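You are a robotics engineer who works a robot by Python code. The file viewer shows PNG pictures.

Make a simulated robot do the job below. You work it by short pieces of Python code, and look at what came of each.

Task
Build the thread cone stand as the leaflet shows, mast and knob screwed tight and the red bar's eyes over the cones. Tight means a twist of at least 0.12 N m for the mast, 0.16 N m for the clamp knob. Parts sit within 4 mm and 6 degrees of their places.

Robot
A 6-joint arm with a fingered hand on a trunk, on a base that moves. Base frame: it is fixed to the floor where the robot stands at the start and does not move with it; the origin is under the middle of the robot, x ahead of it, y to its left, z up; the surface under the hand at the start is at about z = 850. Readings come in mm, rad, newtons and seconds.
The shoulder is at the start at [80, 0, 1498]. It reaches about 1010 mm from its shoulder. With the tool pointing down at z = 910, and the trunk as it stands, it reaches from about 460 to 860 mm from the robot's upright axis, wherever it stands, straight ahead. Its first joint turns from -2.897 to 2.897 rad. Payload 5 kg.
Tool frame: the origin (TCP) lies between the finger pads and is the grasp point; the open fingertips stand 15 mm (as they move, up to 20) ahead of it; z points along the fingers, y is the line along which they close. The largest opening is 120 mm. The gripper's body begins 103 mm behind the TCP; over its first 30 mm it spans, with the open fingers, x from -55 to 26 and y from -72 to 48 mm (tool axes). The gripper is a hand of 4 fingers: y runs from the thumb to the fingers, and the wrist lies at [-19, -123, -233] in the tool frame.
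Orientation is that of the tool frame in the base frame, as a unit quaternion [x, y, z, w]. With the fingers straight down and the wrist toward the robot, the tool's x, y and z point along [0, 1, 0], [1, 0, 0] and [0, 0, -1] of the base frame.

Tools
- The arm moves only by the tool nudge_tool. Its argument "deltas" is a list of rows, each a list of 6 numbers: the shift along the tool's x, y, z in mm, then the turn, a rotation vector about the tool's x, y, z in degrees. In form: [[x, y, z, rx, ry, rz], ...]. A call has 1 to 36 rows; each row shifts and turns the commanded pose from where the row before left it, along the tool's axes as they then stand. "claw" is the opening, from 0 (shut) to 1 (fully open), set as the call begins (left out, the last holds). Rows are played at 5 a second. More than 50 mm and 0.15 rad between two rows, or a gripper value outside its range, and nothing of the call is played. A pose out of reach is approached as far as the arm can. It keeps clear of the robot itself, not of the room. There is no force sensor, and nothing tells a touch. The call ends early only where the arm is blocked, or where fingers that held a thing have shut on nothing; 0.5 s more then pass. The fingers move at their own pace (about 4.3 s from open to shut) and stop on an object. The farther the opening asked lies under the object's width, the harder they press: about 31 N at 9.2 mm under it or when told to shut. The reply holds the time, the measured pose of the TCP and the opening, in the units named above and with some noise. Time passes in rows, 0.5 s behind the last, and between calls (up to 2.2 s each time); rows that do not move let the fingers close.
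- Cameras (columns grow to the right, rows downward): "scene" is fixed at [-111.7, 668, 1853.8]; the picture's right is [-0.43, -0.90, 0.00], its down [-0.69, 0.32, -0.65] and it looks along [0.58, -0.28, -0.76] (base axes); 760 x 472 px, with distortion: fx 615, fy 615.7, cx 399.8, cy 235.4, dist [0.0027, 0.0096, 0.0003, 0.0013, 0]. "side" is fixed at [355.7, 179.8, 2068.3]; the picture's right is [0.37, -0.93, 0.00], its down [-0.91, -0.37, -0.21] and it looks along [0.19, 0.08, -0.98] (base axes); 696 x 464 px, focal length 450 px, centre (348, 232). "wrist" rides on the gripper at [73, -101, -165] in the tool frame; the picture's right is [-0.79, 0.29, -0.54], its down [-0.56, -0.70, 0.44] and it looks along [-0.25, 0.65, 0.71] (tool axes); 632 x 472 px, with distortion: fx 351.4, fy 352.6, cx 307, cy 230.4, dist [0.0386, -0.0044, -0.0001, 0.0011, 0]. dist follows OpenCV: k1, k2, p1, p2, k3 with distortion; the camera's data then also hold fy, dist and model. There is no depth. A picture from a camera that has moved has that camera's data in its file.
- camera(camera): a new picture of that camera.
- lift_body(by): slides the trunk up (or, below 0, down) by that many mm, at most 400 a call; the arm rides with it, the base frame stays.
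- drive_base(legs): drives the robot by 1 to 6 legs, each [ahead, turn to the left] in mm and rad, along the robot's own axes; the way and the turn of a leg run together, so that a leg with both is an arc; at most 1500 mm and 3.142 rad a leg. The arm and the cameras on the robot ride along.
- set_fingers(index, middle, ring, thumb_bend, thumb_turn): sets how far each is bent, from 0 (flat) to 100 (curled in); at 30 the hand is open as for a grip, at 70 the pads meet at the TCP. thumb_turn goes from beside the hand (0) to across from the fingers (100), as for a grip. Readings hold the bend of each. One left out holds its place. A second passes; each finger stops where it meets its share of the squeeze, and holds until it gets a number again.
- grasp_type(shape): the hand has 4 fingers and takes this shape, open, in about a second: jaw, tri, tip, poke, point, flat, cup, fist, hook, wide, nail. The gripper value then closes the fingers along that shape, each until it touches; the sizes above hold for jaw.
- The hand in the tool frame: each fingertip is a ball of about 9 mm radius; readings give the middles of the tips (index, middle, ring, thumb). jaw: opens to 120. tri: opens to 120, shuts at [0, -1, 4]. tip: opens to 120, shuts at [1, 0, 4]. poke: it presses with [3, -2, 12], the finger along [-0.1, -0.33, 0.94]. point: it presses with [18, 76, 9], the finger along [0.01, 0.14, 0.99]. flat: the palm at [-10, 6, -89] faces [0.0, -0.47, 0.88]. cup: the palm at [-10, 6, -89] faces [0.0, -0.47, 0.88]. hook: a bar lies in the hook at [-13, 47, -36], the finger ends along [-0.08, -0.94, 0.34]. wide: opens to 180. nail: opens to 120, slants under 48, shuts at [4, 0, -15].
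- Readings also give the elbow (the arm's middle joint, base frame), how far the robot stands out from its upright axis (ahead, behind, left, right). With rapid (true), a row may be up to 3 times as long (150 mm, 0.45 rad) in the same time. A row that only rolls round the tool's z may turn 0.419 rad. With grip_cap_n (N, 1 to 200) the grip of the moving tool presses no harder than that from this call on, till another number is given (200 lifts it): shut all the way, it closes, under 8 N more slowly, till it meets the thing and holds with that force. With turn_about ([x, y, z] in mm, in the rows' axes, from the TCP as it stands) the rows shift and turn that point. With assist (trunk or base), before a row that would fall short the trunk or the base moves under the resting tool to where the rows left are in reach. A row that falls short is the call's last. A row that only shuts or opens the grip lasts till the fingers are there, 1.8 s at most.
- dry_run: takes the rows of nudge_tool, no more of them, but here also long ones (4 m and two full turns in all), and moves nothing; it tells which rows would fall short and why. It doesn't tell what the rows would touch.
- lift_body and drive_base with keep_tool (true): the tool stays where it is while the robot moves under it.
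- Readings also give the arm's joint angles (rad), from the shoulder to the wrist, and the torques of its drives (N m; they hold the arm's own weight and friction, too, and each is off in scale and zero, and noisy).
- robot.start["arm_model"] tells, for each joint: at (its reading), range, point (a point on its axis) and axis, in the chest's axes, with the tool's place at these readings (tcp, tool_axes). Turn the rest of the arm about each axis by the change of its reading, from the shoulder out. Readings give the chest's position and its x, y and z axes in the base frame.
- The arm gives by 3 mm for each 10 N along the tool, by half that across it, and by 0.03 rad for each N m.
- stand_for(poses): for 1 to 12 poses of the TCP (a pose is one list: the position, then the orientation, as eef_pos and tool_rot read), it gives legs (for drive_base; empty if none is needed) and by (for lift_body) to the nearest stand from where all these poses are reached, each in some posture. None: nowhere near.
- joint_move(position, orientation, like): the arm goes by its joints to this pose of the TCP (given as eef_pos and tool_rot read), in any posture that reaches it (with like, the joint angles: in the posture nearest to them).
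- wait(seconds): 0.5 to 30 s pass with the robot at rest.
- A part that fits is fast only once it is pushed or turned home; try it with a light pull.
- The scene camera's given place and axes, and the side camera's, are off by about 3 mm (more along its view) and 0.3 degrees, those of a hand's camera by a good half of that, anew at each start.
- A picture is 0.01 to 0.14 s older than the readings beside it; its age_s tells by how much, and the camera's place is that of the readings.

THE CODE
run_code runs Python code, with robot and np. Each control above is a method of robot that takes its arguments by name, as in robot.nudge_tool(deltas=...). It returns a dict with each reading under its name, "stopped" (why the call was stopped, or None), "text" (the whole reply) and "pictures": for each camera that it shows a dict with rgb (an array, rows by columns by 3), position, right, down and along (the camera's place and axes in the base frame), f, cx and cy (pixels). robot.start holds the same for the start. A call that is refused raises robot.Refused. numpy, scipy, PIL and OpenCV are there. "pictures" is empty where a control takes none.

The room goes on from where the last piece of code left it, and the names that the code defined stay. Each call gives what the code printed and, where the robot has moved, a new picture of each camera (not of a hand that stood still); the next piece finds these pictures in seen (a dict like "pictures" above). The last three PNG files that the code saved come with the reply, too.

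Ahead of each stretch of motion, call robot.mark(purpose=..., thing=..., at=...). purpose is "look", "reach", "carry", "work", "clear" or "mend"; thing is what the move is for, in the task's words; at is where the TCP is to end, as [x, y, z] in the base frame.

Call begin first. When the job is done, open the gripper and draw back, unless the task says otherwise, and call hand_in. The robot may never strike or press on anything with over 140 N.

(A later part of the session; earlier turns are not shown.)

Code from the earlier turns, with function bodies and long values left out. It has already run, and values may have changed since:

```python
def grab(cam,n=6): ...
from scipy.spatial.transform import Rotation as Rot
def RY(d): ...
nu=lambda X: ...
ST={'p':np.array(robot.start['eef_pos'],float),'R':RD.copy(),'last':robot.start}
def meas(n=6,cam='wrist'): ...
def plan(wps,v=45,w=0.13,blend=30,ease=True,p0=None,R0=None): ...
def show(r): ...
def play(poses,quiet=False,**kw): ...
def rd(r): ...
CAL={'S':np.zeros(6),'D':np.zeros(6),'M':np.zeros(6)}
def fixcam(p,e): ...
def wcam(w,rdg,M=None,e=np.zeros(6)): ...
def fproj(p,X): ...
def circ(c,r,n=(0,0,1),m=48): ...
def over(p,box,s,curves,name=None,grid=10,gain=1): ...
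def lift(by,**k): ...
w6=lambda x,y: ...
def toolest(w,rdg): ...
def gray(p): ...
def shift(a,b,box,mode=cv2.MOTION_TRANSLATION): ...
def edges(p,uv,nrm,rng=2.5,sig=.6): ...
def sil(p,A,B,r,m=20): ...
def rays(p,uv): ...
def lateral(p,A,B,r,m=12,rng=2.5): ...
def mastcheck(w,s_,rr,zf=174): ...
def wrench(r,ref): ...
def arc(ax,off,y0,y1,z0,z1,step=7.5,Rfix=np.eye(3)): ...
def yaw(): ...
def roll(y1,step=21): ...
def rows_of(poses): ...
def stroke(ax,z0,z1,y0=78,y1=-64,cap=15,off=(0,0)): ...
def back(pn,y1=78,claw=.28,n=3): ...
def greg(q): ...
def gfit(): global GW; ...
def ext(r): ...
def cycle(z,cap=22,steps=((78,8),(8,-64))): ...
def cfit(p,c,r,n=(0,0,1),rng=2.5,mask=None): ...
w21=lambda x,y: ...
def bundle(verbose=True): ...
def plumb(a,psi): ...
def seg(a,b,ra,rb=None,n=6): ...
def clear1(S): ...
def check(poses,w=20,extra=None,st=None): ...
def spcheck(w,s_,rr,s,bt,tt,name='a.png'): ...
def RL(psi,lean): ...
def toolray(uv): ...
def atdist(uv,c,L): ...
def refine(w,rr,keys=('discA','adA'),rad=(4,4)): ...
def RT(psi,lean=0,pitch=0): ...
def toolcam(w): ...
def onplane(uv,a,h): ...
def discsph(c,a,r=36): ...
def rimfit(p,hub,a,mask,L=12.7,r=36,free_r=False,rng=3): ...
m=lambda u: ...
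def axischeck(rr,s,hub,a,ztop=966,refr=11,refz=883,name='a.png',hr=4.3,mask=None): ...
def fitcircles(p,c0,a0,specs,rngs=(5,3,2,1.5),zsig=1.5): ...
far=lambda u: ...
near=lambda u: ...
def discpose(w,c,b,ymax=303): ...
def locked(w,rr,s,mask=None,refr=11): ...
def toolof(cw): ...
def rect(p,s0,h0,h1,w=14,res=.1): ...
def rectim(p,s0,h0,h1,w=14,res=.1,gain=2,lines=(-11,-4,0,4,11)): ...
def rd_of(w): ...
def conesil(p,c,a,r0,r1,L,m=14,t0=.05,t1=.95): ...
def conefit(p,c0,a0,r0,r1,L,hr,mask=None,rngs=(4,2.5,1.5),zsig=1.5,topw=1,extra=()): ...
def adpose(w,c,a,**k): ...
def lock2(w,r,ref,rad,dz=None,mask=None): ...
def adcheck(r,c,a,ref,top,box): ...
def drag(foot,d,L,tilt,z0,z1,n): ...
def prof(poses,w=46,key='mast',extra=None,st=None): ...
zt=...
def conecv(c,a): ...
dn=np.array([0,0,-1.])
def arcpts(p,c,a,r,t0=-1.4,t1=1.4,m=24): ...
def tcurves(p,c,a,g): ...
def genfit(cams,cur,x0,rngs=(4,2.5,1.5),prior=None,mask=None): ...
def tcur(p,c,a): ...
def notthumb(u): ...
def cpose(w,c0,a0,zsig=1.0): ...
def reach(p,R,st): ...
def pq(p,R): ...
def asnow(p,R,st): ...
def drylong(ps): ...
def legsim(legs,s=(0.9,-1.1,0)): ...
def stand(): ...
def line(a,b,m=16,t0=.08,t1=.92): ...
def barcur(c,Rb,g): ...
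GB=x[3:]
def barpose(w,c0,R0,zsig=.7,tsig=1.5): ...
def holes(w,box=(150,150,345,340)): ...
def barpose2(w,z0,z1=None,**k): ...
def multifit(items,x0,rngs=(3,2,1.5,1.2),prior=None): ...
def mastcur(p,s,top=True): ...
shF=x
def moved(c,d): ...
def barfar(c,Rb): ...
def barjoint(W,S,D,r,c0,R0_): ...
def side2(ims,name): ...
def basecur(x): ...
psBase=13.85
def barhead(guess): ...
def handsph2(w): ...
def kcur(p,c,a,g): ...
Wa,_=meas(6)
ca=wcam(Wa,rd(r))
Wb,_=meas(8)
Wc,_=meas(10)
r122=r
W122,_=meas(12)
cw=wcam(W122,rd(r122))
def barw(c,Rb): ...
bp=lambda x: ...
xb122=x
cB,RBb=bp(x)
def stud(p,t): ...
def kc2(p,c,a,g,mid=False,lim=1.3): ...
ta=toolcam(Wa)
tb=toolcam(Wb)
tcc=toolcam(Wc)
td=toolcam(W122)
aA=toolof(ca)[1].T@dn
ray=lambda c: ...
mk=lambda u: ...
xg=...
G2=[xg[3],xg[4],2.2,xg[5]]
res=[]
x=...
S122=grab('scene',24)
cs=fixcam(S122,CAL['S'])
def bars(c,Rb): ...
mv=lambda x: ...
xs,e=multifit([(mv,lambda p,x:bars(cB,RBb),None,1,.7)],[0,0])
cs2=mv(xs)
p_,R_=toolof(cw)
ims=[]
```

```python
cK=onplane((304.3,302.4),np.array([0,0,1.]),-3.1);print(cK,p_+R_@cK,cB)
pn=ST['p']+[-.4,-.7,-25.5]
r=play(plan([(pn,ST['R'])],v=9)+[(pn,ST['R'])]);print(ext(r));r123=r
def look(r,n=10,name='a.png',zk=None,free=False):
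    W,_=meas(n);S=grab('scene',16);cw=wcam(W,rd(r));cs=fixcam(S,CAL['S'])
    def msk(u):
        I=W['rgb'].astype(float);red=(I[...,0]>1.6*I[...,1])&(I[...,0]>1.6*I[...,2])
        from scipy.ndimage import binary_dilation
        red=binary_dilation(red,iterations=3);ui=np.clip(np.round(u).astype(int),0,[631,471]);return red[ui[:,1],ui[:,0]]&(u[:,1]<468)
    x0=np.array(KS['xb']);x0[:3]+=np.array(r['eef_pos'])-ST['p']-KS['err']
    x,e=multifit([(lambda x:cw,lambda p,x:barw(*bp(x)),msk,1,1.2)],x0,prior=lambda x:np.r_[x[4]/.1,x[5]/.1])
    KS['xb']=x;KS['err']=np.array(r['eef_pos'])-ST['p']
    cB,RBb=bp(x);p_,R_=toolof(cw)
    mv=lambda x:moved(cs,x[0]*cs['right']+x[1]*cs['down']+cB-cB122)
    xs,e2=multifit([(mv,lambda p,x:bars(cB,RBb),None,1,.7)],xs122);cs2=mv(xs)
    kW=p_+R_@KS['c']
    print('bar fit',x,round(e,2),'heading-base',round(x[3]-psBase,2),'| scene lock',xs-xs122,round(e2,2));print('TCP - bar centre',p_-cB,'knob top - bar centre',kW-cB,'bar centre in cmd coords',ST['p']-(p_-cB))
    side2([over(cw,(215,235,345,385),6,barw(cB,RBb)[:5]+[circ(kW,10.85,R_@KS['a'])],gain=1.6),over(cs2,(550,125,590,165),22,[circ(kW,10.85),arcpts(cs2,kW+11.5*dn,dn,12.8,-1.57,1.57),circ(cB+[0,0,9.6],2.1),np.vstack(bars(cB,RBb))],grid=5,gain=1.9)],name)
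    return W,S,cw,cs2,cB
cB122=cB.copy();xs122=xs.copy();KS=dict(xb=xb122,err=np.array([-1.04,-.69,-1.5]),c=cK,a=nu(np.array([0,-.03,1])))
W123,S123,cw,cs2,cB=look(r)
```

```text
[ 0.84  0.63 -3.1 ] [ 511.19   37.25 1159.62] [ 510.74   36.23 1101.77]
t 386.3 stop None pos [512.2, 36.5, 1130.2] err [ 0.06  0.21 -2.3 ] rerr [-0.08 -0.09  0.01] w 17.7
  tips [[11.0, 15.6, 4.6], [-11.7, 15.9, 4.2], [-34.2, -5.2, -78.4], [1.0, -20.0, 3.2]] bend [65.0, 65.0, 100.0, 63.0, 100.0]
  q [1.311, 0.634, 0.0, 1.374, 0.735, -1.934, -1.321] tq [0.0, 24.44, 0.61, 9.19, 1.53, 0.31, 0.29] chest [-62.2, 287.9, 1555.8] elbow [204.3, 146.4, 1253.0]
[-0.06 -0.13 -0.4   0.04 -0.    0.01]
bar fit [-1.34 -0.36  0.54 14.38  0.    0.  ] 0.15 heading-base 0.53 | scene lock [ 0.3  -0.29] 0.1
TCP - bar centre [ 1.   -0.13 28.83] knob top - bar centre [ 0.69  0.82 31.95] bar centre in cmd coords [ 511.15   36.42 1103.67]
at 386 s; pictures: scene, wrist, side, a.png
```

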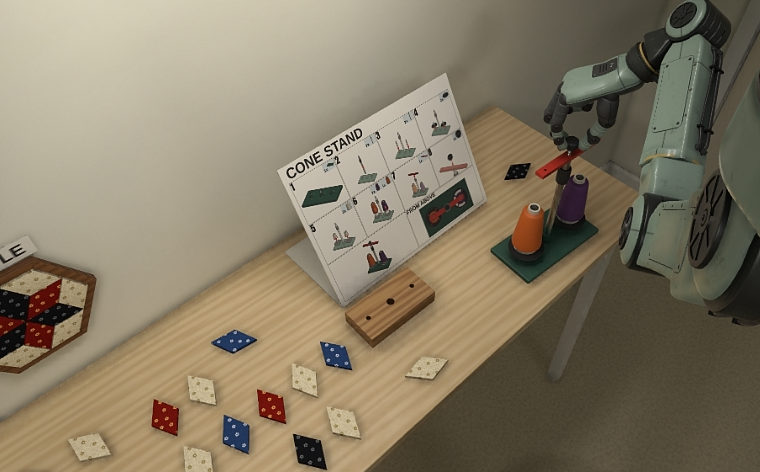

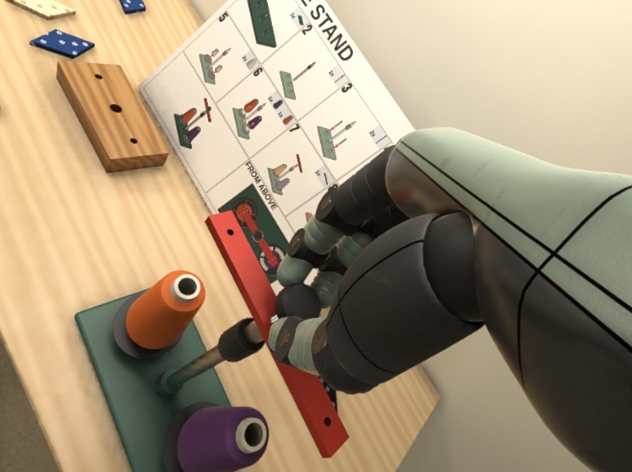

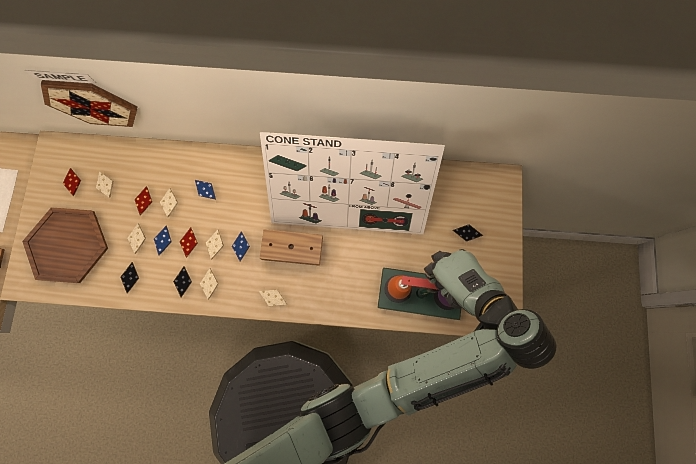

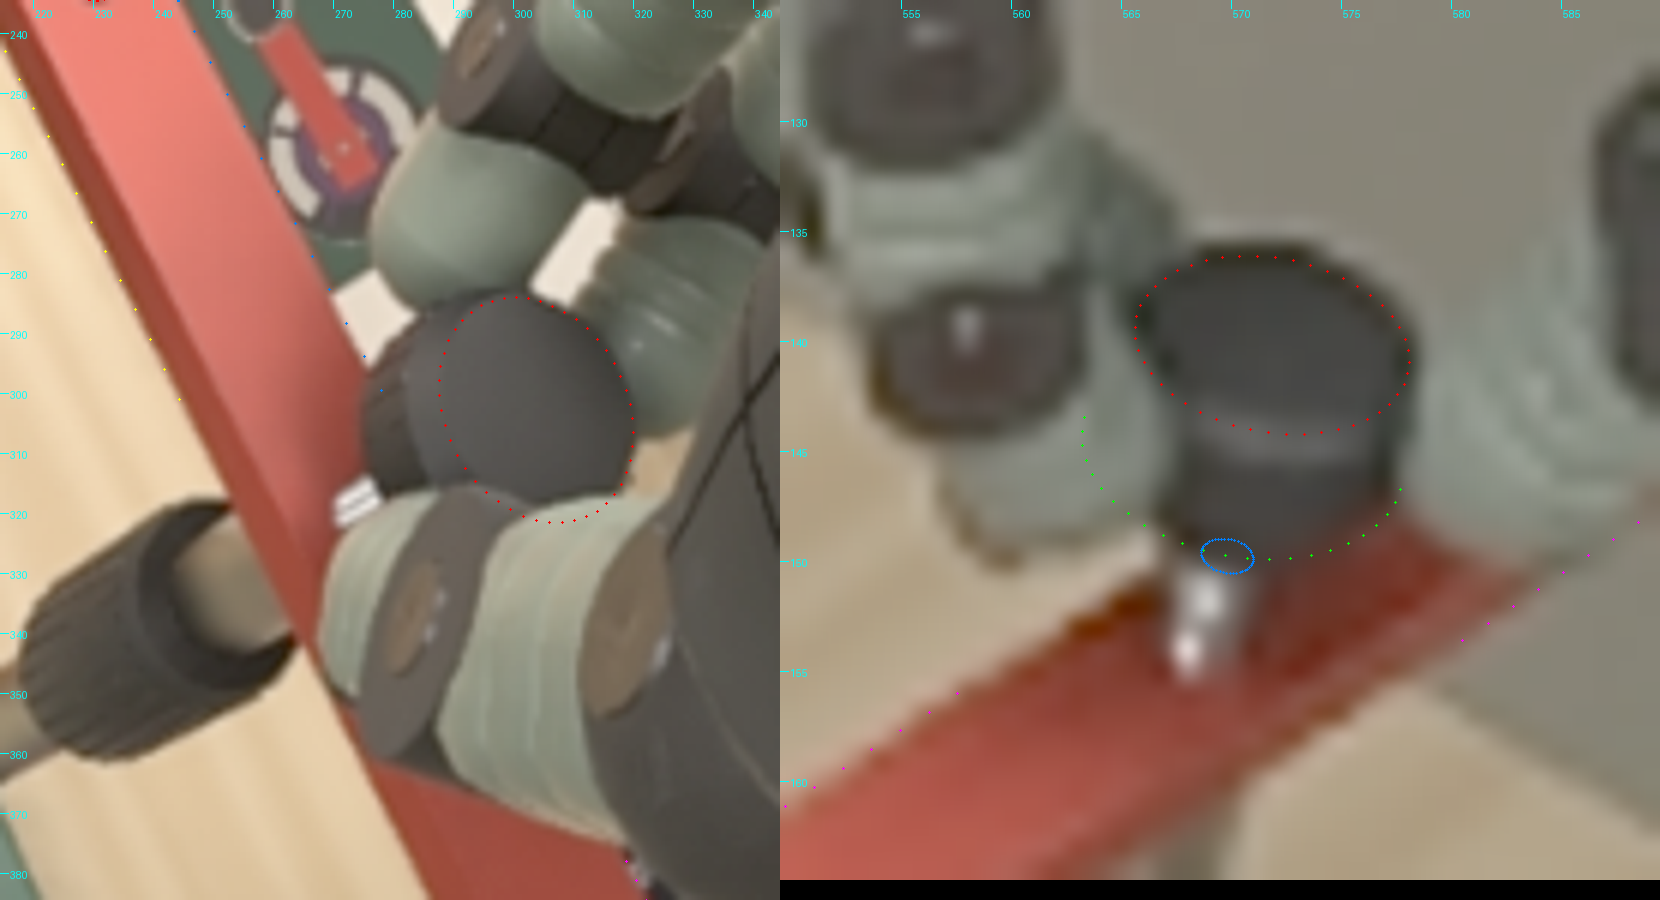

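```python
p0=ST['p'].copy()
r=play([(p0+d,ST['R']) for d in ([-.5,-.5,-2],[-.6,-.6,-4],[-.6,-.6,-5.5],[-.6,-.6,-6.5],[-.6,-.6,-7])]);print(ext(r));r124=r
W124,S124,cw,cs2,cB=look(r)
```

```text
t 387.5 stop None pos [511.5, 35.6, 1125.2] err [-0.04 -0.09 -0.3 ] rerr [-0.08 -0.09  0.01] w 17.8
  tips [[11.0, 15.6, 4.6], [-11.7, 15.9, 4.2], [-34.2, -5.2, -78.4], [1.0, -20.0, 3.2]] bend [65.0, 65.0, 100.0, 63.0, 100.0]
  q [1.312, 0.63, 0.0, 1.365, 0.731, -1.925, -1.332] tq [-0.13, 24.01, 0.7, 9.02, 1.51, 0.36, 0.25] chest [-62.1, 288.0, 1555.8] elbow [202.3, 145.7, 1250.5]
[-0.44 -0.18  0.43  0.03  0.01 -0.01]
bar fit [-1.26 -0.41  1.22 14.35 -0.    0.  ] 0.16 heading-base 0.5 | scene lock [ 0.08 -0.09] 0.11
TCP - bar centre [ 0.21 -0.98 23.15] knob top - bar centre [-0.09 -0.04 26.27] bar centre in cmd coords [ 511.33   36.67 1102.35]
at 387 s; pictures: scene, wrist, side, a.png
```

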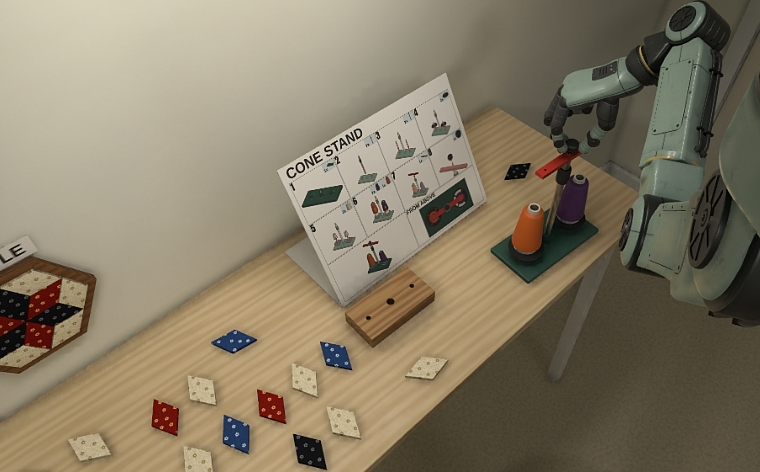

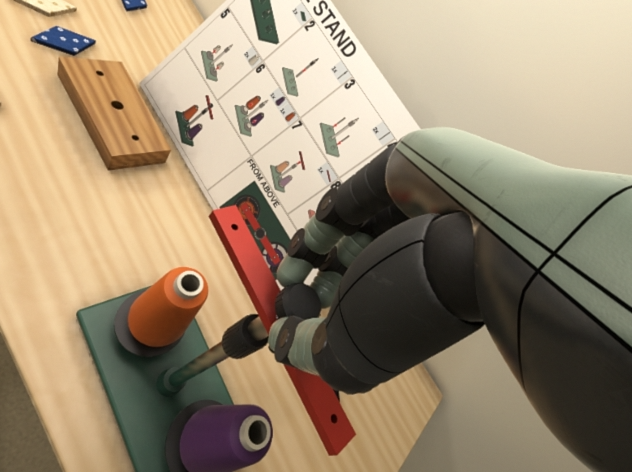

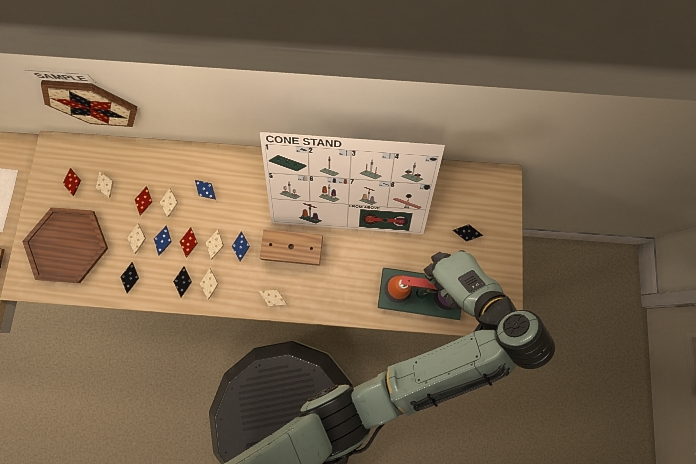

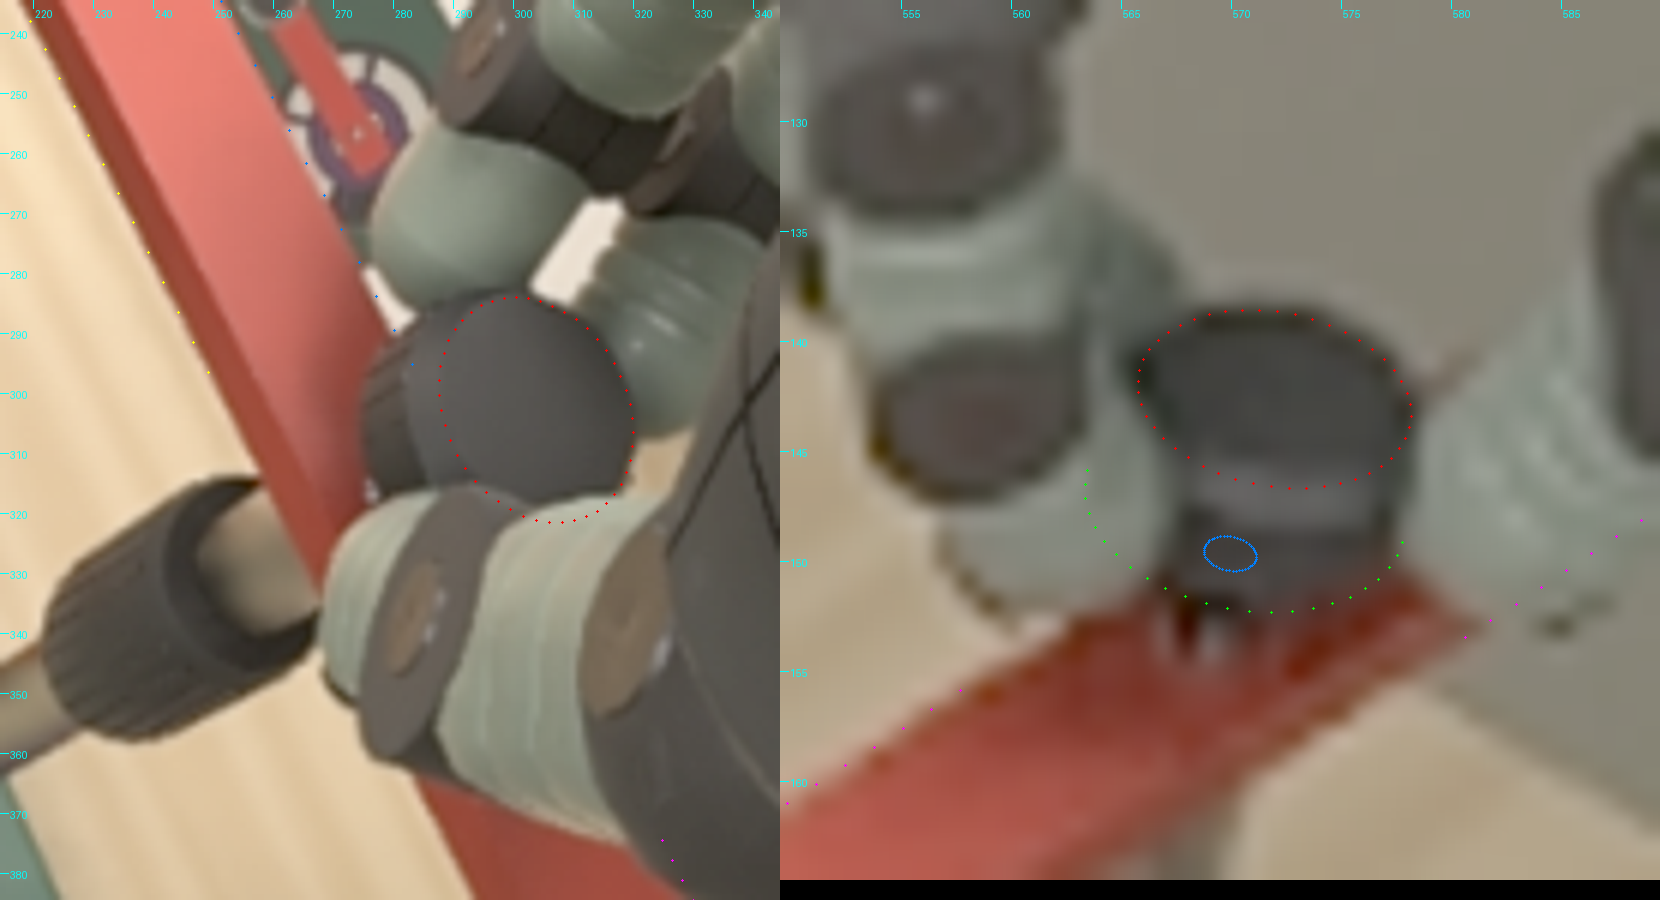

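```python
p0=ST['p'].copy()
r=play([(p0+[0,0,d],ST['R']) for d in (-1.2,-2.2,-3)]);print(ext(r));r125=r
W125,S125,cw,cs2,cB=look(r)
```

```text
t 388.1 stop None pos [512.1, 35.8, 1121.1] err [ 0.56  0.11 -1.4 ] rerr [-0.05  0.01  0.01] w 17.8
  tips [[10.9, 15.8, 4.9], [-11.7, 15.9, 4.2], [-34.2, -5.2, -78.4], [0.0, -19.6, 3.1]] bend [65.0, 65.0, 100.0, 63.0, 100.0]
  q [1.311, 0.627, 0.0, 1.358, 0.73, -1.916, -1.337] tq [-0.32, 24.94, 0.55, 9.64, 1.62, 0.53, 0.27] chest [-62.3, 288.0, 1555.8] elbow [205.0, 147.3, 1248.6]
[-0.94 -0.07 -0.94  0.09 -0.02  0.03]
bar fit [-0.89 -0.64  0.53 14.42  0.    0.  ] 0.16 heading-base 0.57 | scene lock [ 0.2  -0.05] 0.11
TCP - bar centre [ 0.45 -0.55 19.74] knob top - bar centre [ 0.14  0.4  22.86] bar centre in cmd coords [ 511.1    36.24 1102.76]
at 388 s; pictures: scene, wrist, side, a.png
```

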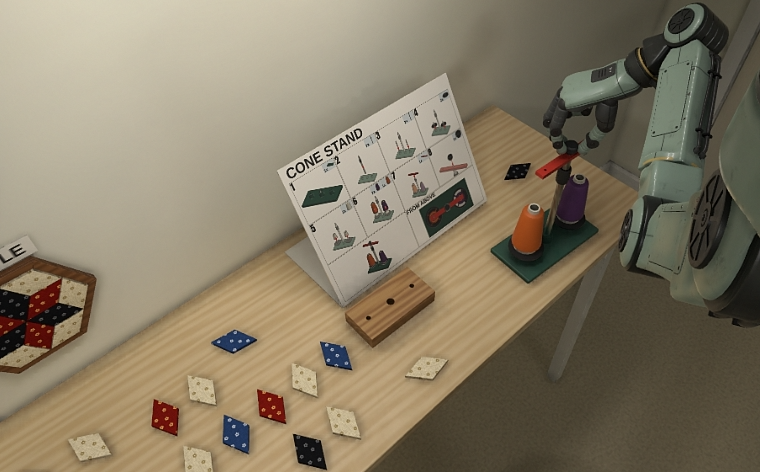

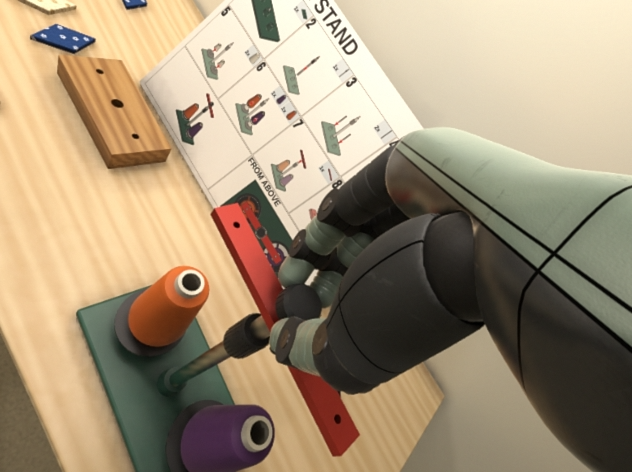

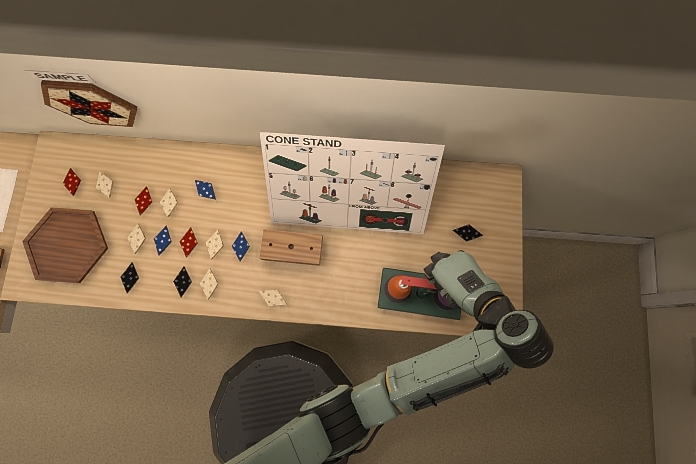

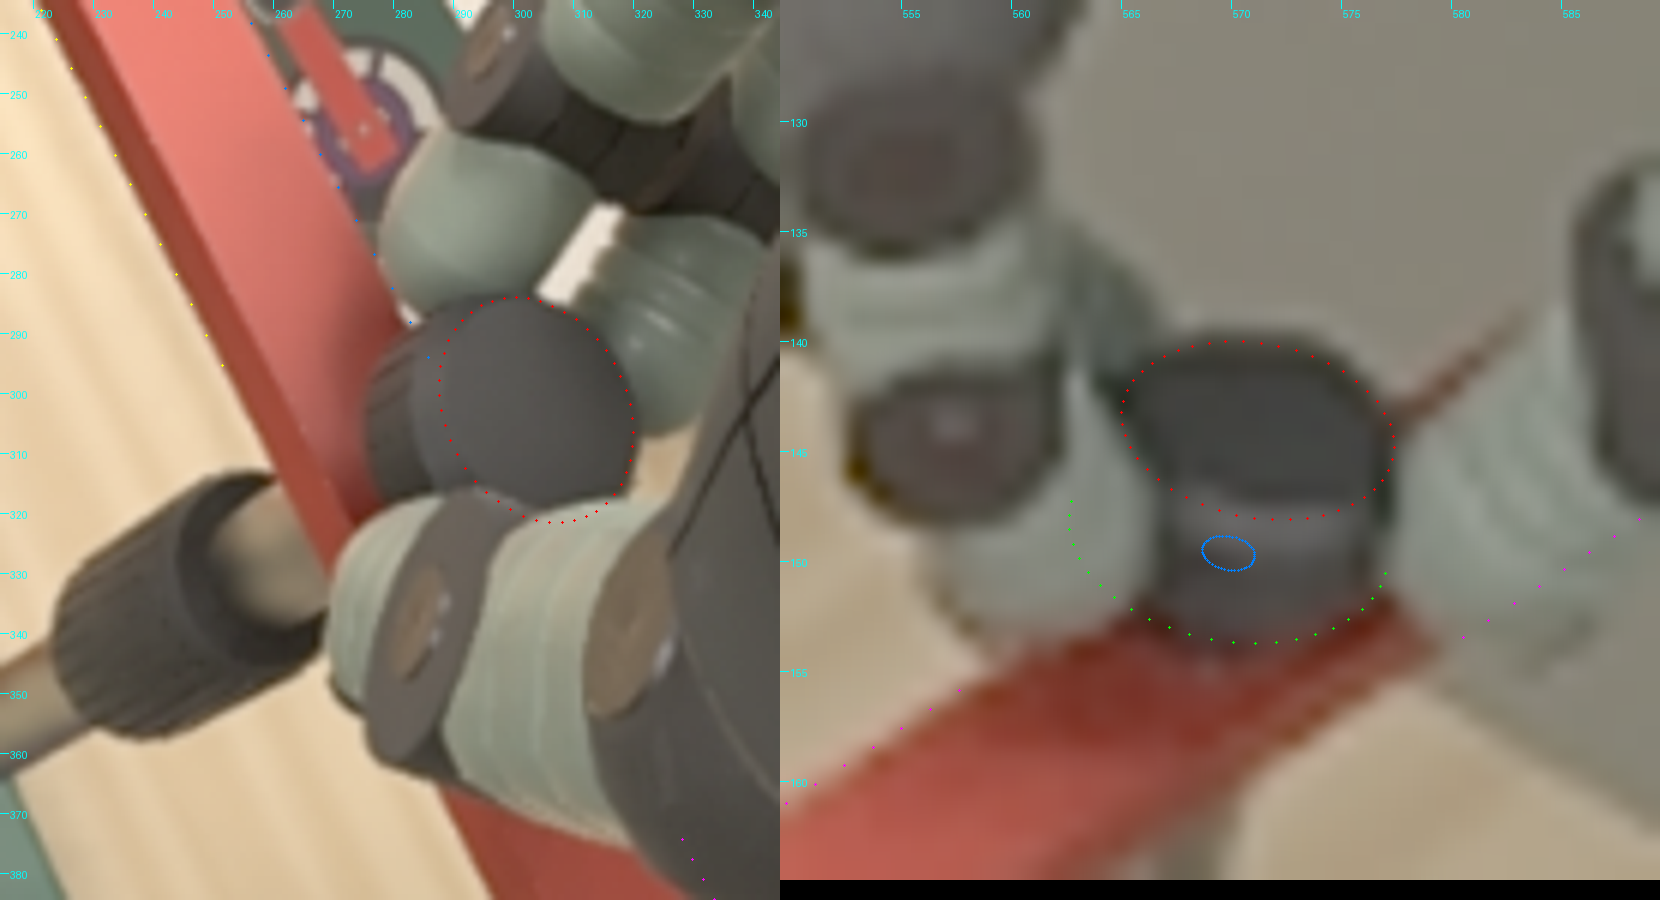

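```python
p0=ST['p'].copy()
r=play([(p0+[0,0,d],ST['R']) for d in (-1.,-1.9,-2.5)]);print(ext(r));r126=r
W126,S126,cw,cs2,cB=look(r)
```

```text
t 389.0 stop None pos [511.6, 36.2, 1119.0] err [ 0.06  0.51 -1.  ] rerr [-0.19 -0.06  0.01] w 17.8
  tips [[10.9, 15.8, 4.9], [-11.7, 15.9, 4.2], [-34.2, -5.2, -78.4], [0.0, -19.6, 3.1]] bend [65.0, 65.0, 100.0, 63.0, 100.0]
  q [1.311, 0.625, 0.0, 1.358, 0.728, -1.913, -1.34] tq [0.35, 21.77, 0.63, 8.36, 1.1, 0.45, 0.17] chest [-62.8, 288.3, 1555.8] elbow [205.0, 147.3, 1248.6]
[-0.31  0.21  3.89  0.03  0.14  0.04]
bar fit [-1.39 -0.53 -0.01 14.36  0.    0.  ] 0.14 heading-base 0.51 | scene lock [ 0.06 -0.08] 0.11
TCP - bar centre [ 0.45 -0.26 18.18] knob top - bar centre [ 0.14  0.7  21.3 ] bar centre in cmd coords [ 511.1    35.95 1101.82]
at 389 s; pictures: scene, wrist, side, a.png
```

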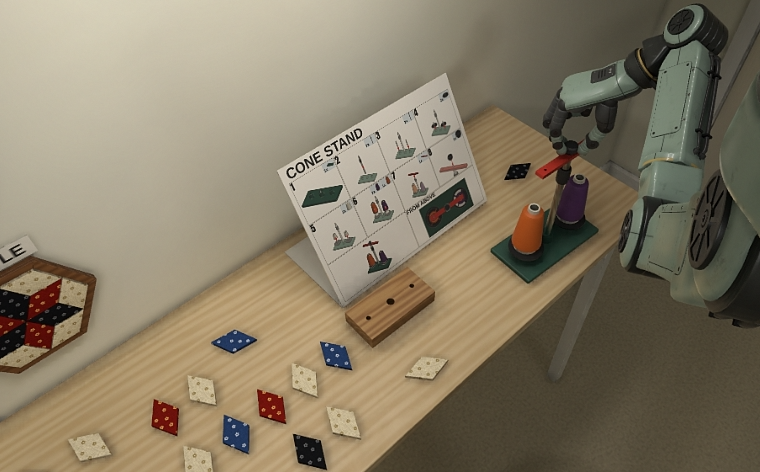

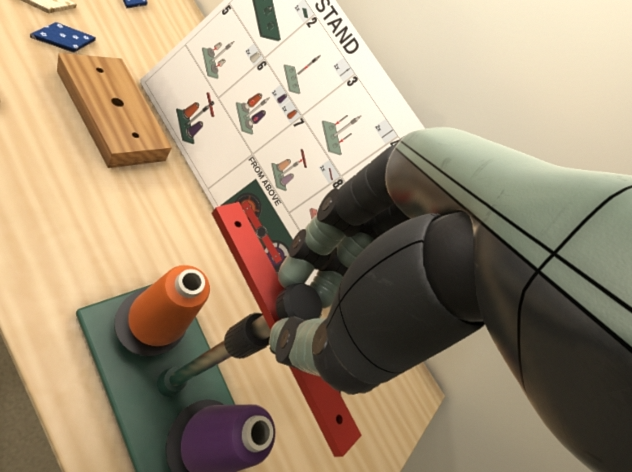

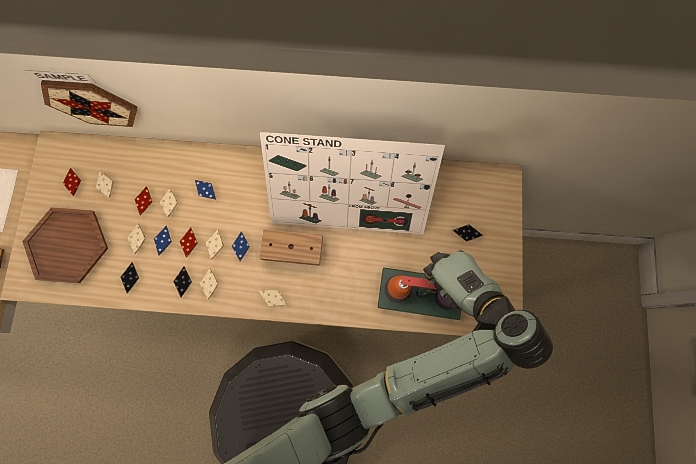

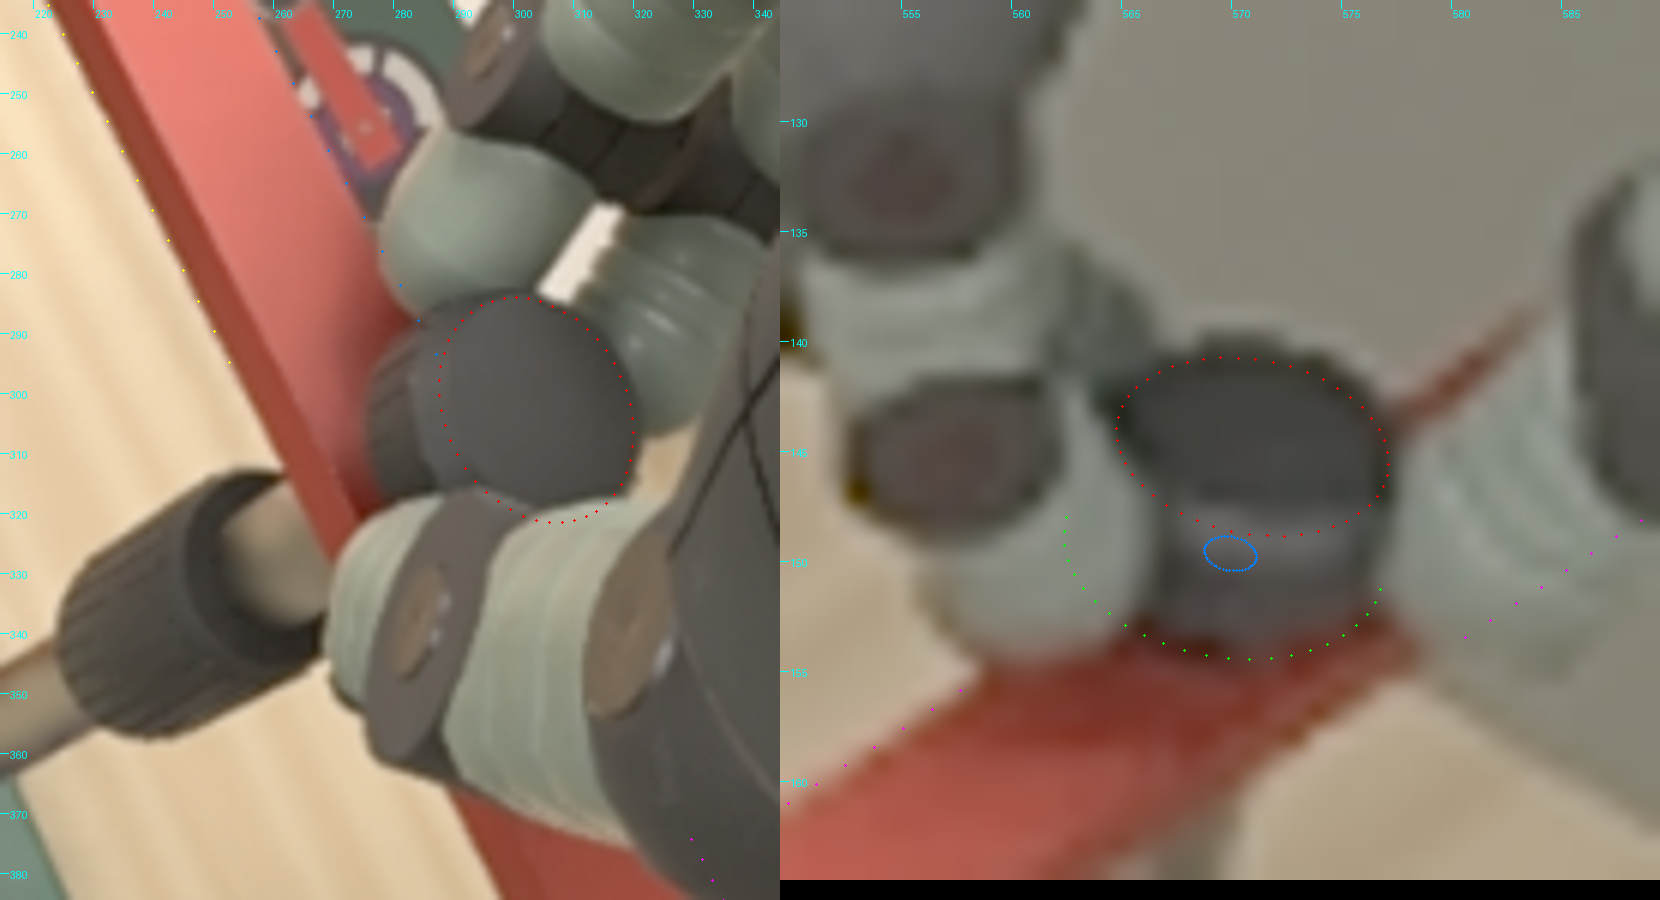

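```python
RF=RY(0).T@RT(0,0,2);offK=np.array([.4,.5])
axK=(ST['p']+RY(50)@np.r_[offK,0])[:2];print(axK)
robot.mark(purpose='work',thing='clamp knob',at=[float(axK[0]),float(axK[1]),1118.])
TAB=[(50,axK.copy(),ST['p'][2],ext(r126))]
y=50
for y1 in (10,-45,-103):
    ps=arc(axK,offK,y,y1,ST['p'][2],(zt if y!=50 else ST['p'][2])-(y-y1)/360,Rfix=RF)
    r=play(ps,quiet=True);F=ext(r);print(y1,r['stopped'],'F',F,'err',np.array(r['eef_pos'])-ST['p'],r['fingertips'],r['gripper_width'],r['joint angles'])
    TAB.append((y1,axK.copy(),ST['p'][2],F));y=y1
    if r['stopped'] or np.linalg.norm(F[:2])>4.5: break
    axK=axK+np.clip(F[:2]/3.5,-1,1);zt=ST['p'][2]+np.clip((F[2]-3)/2.5,-1,1)
r127=r
W127,_=meas(8);over(toolcam(W127),(215,235,345,385),6,[circ(KS['c'],10.85,KS['a'])],'a.png',gain=1.6)
h,S127,D127=barhead(14)
```

```text
[511.56  36.33]
10 None F [-0.26  0.62  2.21  0.1  -0.03  0.05] err [-0.04 -0.65  0.11] [[10.9, 15.8, 4.9], [-10.5, 16.5, 5.1], [-34.2, -5.2, -78.4], [0.0, -19.6, 3.1]] 17.7 [1.288, 0.419, 0.0, 1.714, 0.525, -1.66, -0.728]
-45 None F [ 0.39 -0.23  4.02  0.07 -0.11  0.17] err [ 0.45 -1.08  0.48] [[10.9, 15.8, 4.9], [-10.7, 16.4, 4.7], [-34.2, -5.2, -78.4], [0.6, -20.3, 3.2]] 16.7 [1.056, 0.298, 0.0, 1.908, -0.178, -1.545, 0.234]
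-103 None F [ 2.07 -1.1   3.9   0.09  0.09  0.07] err [0.68 0.38 1.43] [[10.9, 15.8, 4.9], [-11.1, 17.0, 4.6], [-34.2, -5.2, -78.4], [0.0, -19.7, 3.5]] 16.6 [0.864, 0.492, 0.0, 1.592, -0.73, -1.918, 1.178]
bar heading - base 3.53 coarse 2.6500000000000004 [-0.17  0.18 -0.07 17.38  0.23 -2.04] 0.27
at 395 s; pictures: scene, wrist, side, a.png, h.png
```

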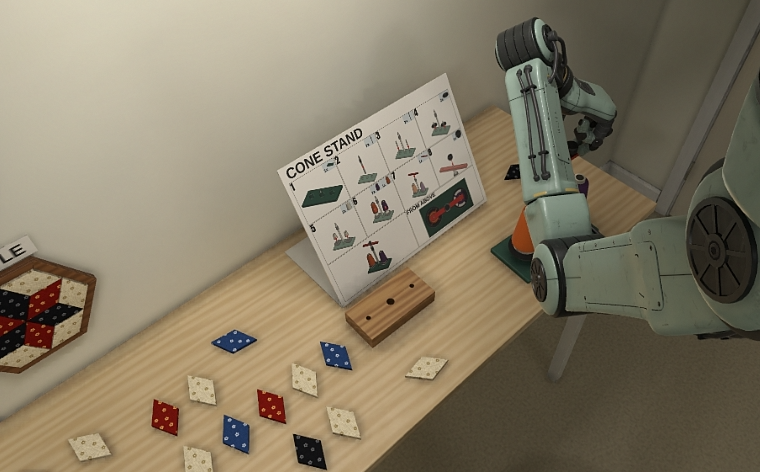

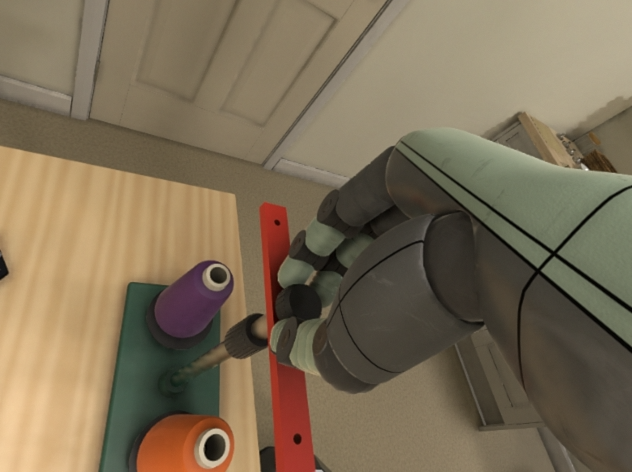

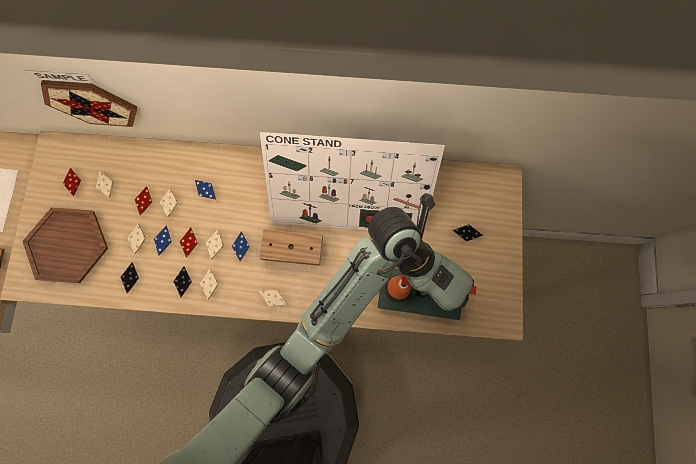

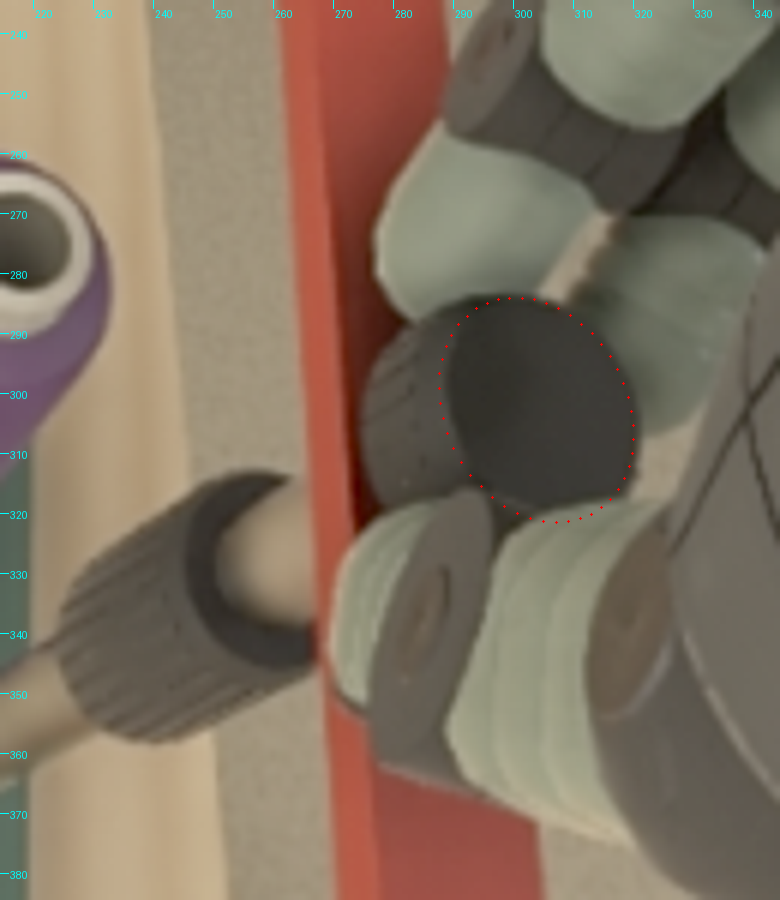

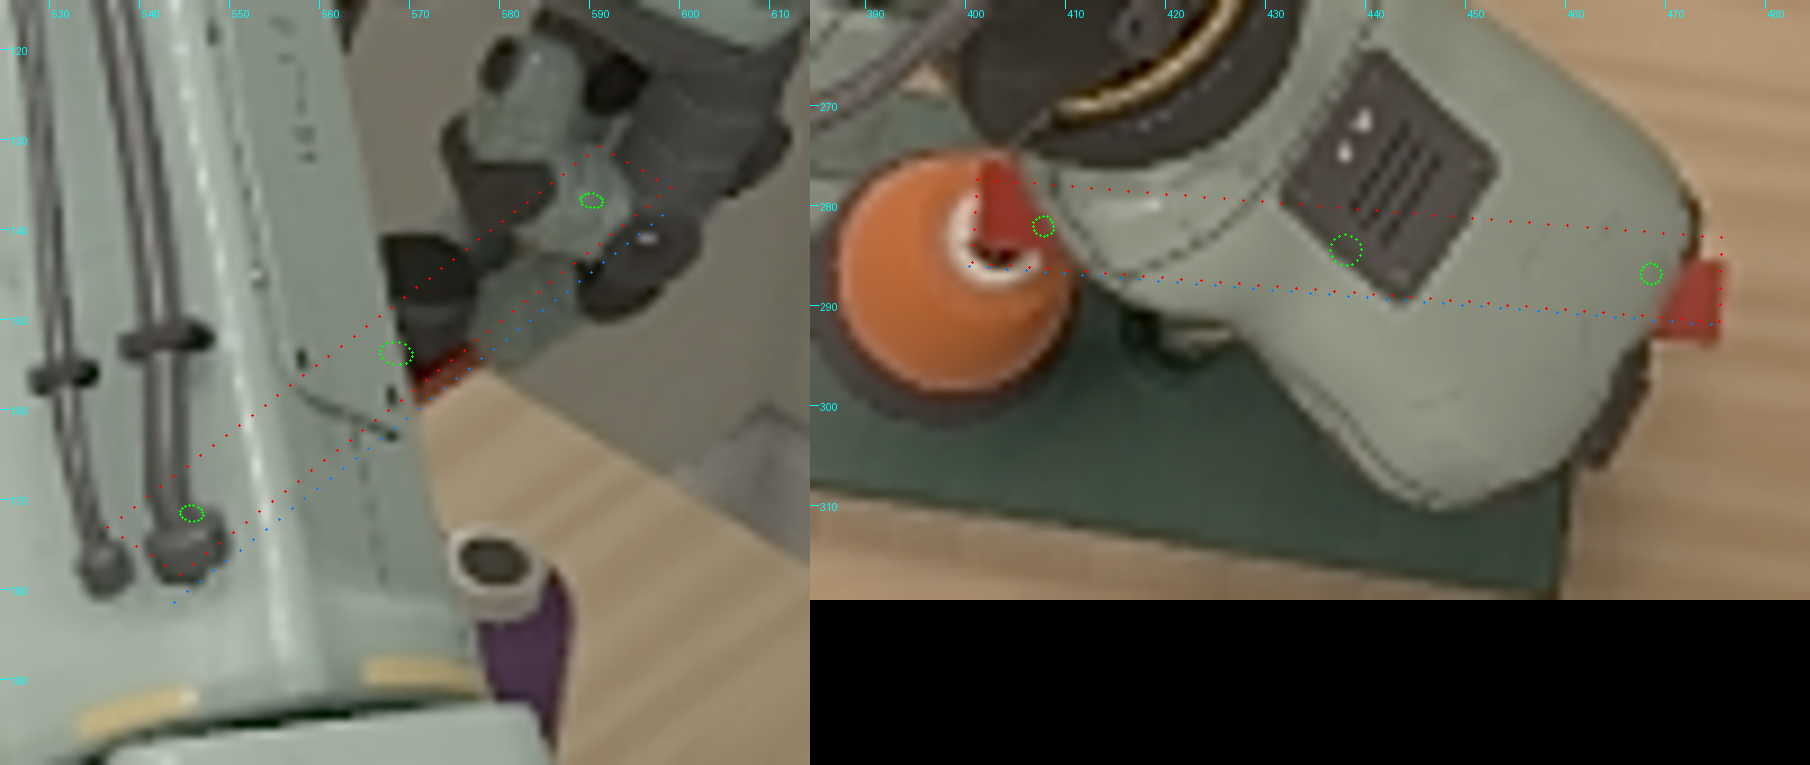

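```python
for t in TAB:print(t)
def kp(y,z,off=None):
    """commanded pose that holds the knob's axis on the stud at yaw y"""
    off=offK if off is None else off
    ax=np.array([np.interp(y,AXT[0],AXT[k]) for k in(1,2,3)])
    return (ax+[0,0,z]-RY(y)@np.r_[off,0],RY(y)@RF)
AXT=np.array([[-110,-45,10,55],[512.1,511.6,511.5,511.45],[36.15,36.45,36.5,36.35],[.1,.05,-.2,.1]])
def sweep(y0,y1,z0,z1,step,hump=0):
    n=int(np.ceil(abs(y1-y0)/step))+1;wt=np.ones(n);wt[0]=wt[-1]=.5;s=np.cumsum(wt)/wt.sum()
    d=ST['p']-kp(y0,z0)[0]
    return [(kp(y0+(y1-y0)*t,z0+(z1-z0)*t+hump*np.sin(np.pi*t))[0]+d*max(0,1-3*t),RY(y0+(y1-y0)*t)@RF) for t in s]
def ret(y0,y1,z1,claw=.28):
    z0=ST['p'][2]
    ps=[(ST['p'],ST['R'])]*3+sweep(y0,y1,z0,z1,16,hump=3);ps.append(ps[-1])
    return play(ps,claw=claw,rapid=True,quiet=True)
print(robot.dry_run(deltas=rows_of(sweep(-103,56,ST['p'][2],1121.3,16,3)))['text'])
r=ret(-103,56,1121.3);show(r);print(ext(r));r128=r
W128,S128,cw,cs2,cB=look(r)
```

```text
(50, array([511.56,  36.33]), np.float64(1120.0), array([-0.31,  0.21,  3.89,  0.03,  0.14,  0.04]))
(10, array([511.56,  36.33]), np.float64(1119.888888888889), array([-0.26,  0.62,  2.21,  0.1 , -0.03,  0.05]))
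(-45, array([511.48,  36.51]), np.float64(1119.420009545696), array([ 0.39, -0.23,  4.02,  0.07, -0.11,  0.17]))
(-103, array([511.59,  36.44]), np.float64(1119.6661458672734), array([ 2.07, -1.1 ,  3.9 ,  0.09,  0.09,  0.07]))
every row is in reach
fingertips at the last pose, as now bent (base frame): [[512.0, 56.0, 1116.0], [531.0, 44.0, 1116.0], [535.0, 11.0, 1198.0], [501.0, 20.0, 1116.0]]
t 399.2 stop None pos [511.1, 35.2, 1119.7] err [-0.4  -0.51 -1.7 ] rerr [ 0.11 -0.14  0.17] w 33.3
  tips [[10.9, 25.1, 4.9], [-11.6, 26.6, 4.5], [-33.6, -8.1, -65.8], [0.0, -27.3, 2.3]] bend [59.0, 59.0, 95.0, 59.0, 100.0]
  q [1.307, 0.661, 0.0, 1.288, 0.738, -1.957, -1.442] tq [-0.17, 25.26, 0.52, 8.97, 1.51, 0.19, 0.34] chest [-62.7, 288.2, 1557.5] elbow [211.9, 139.3, 1257.2]
[-0.5  -0.05 -0.44  0.02 -0.09  0.03]
bar fit [-1.63 -0.78  1.23 14.47  0.    0.  ] 0.14 heading-base 0.62 | scene lock [-0.04  0.03] 0.19
TCP - bar centre [ 0.18 -1.01 17.64] knob top - bar centre [-0.23 -0.11 20.76] bar centre in cmd coords [ 511.32   36.72 1103.76]
at 399 s; pictures: scene, wrist, side, a.png
```

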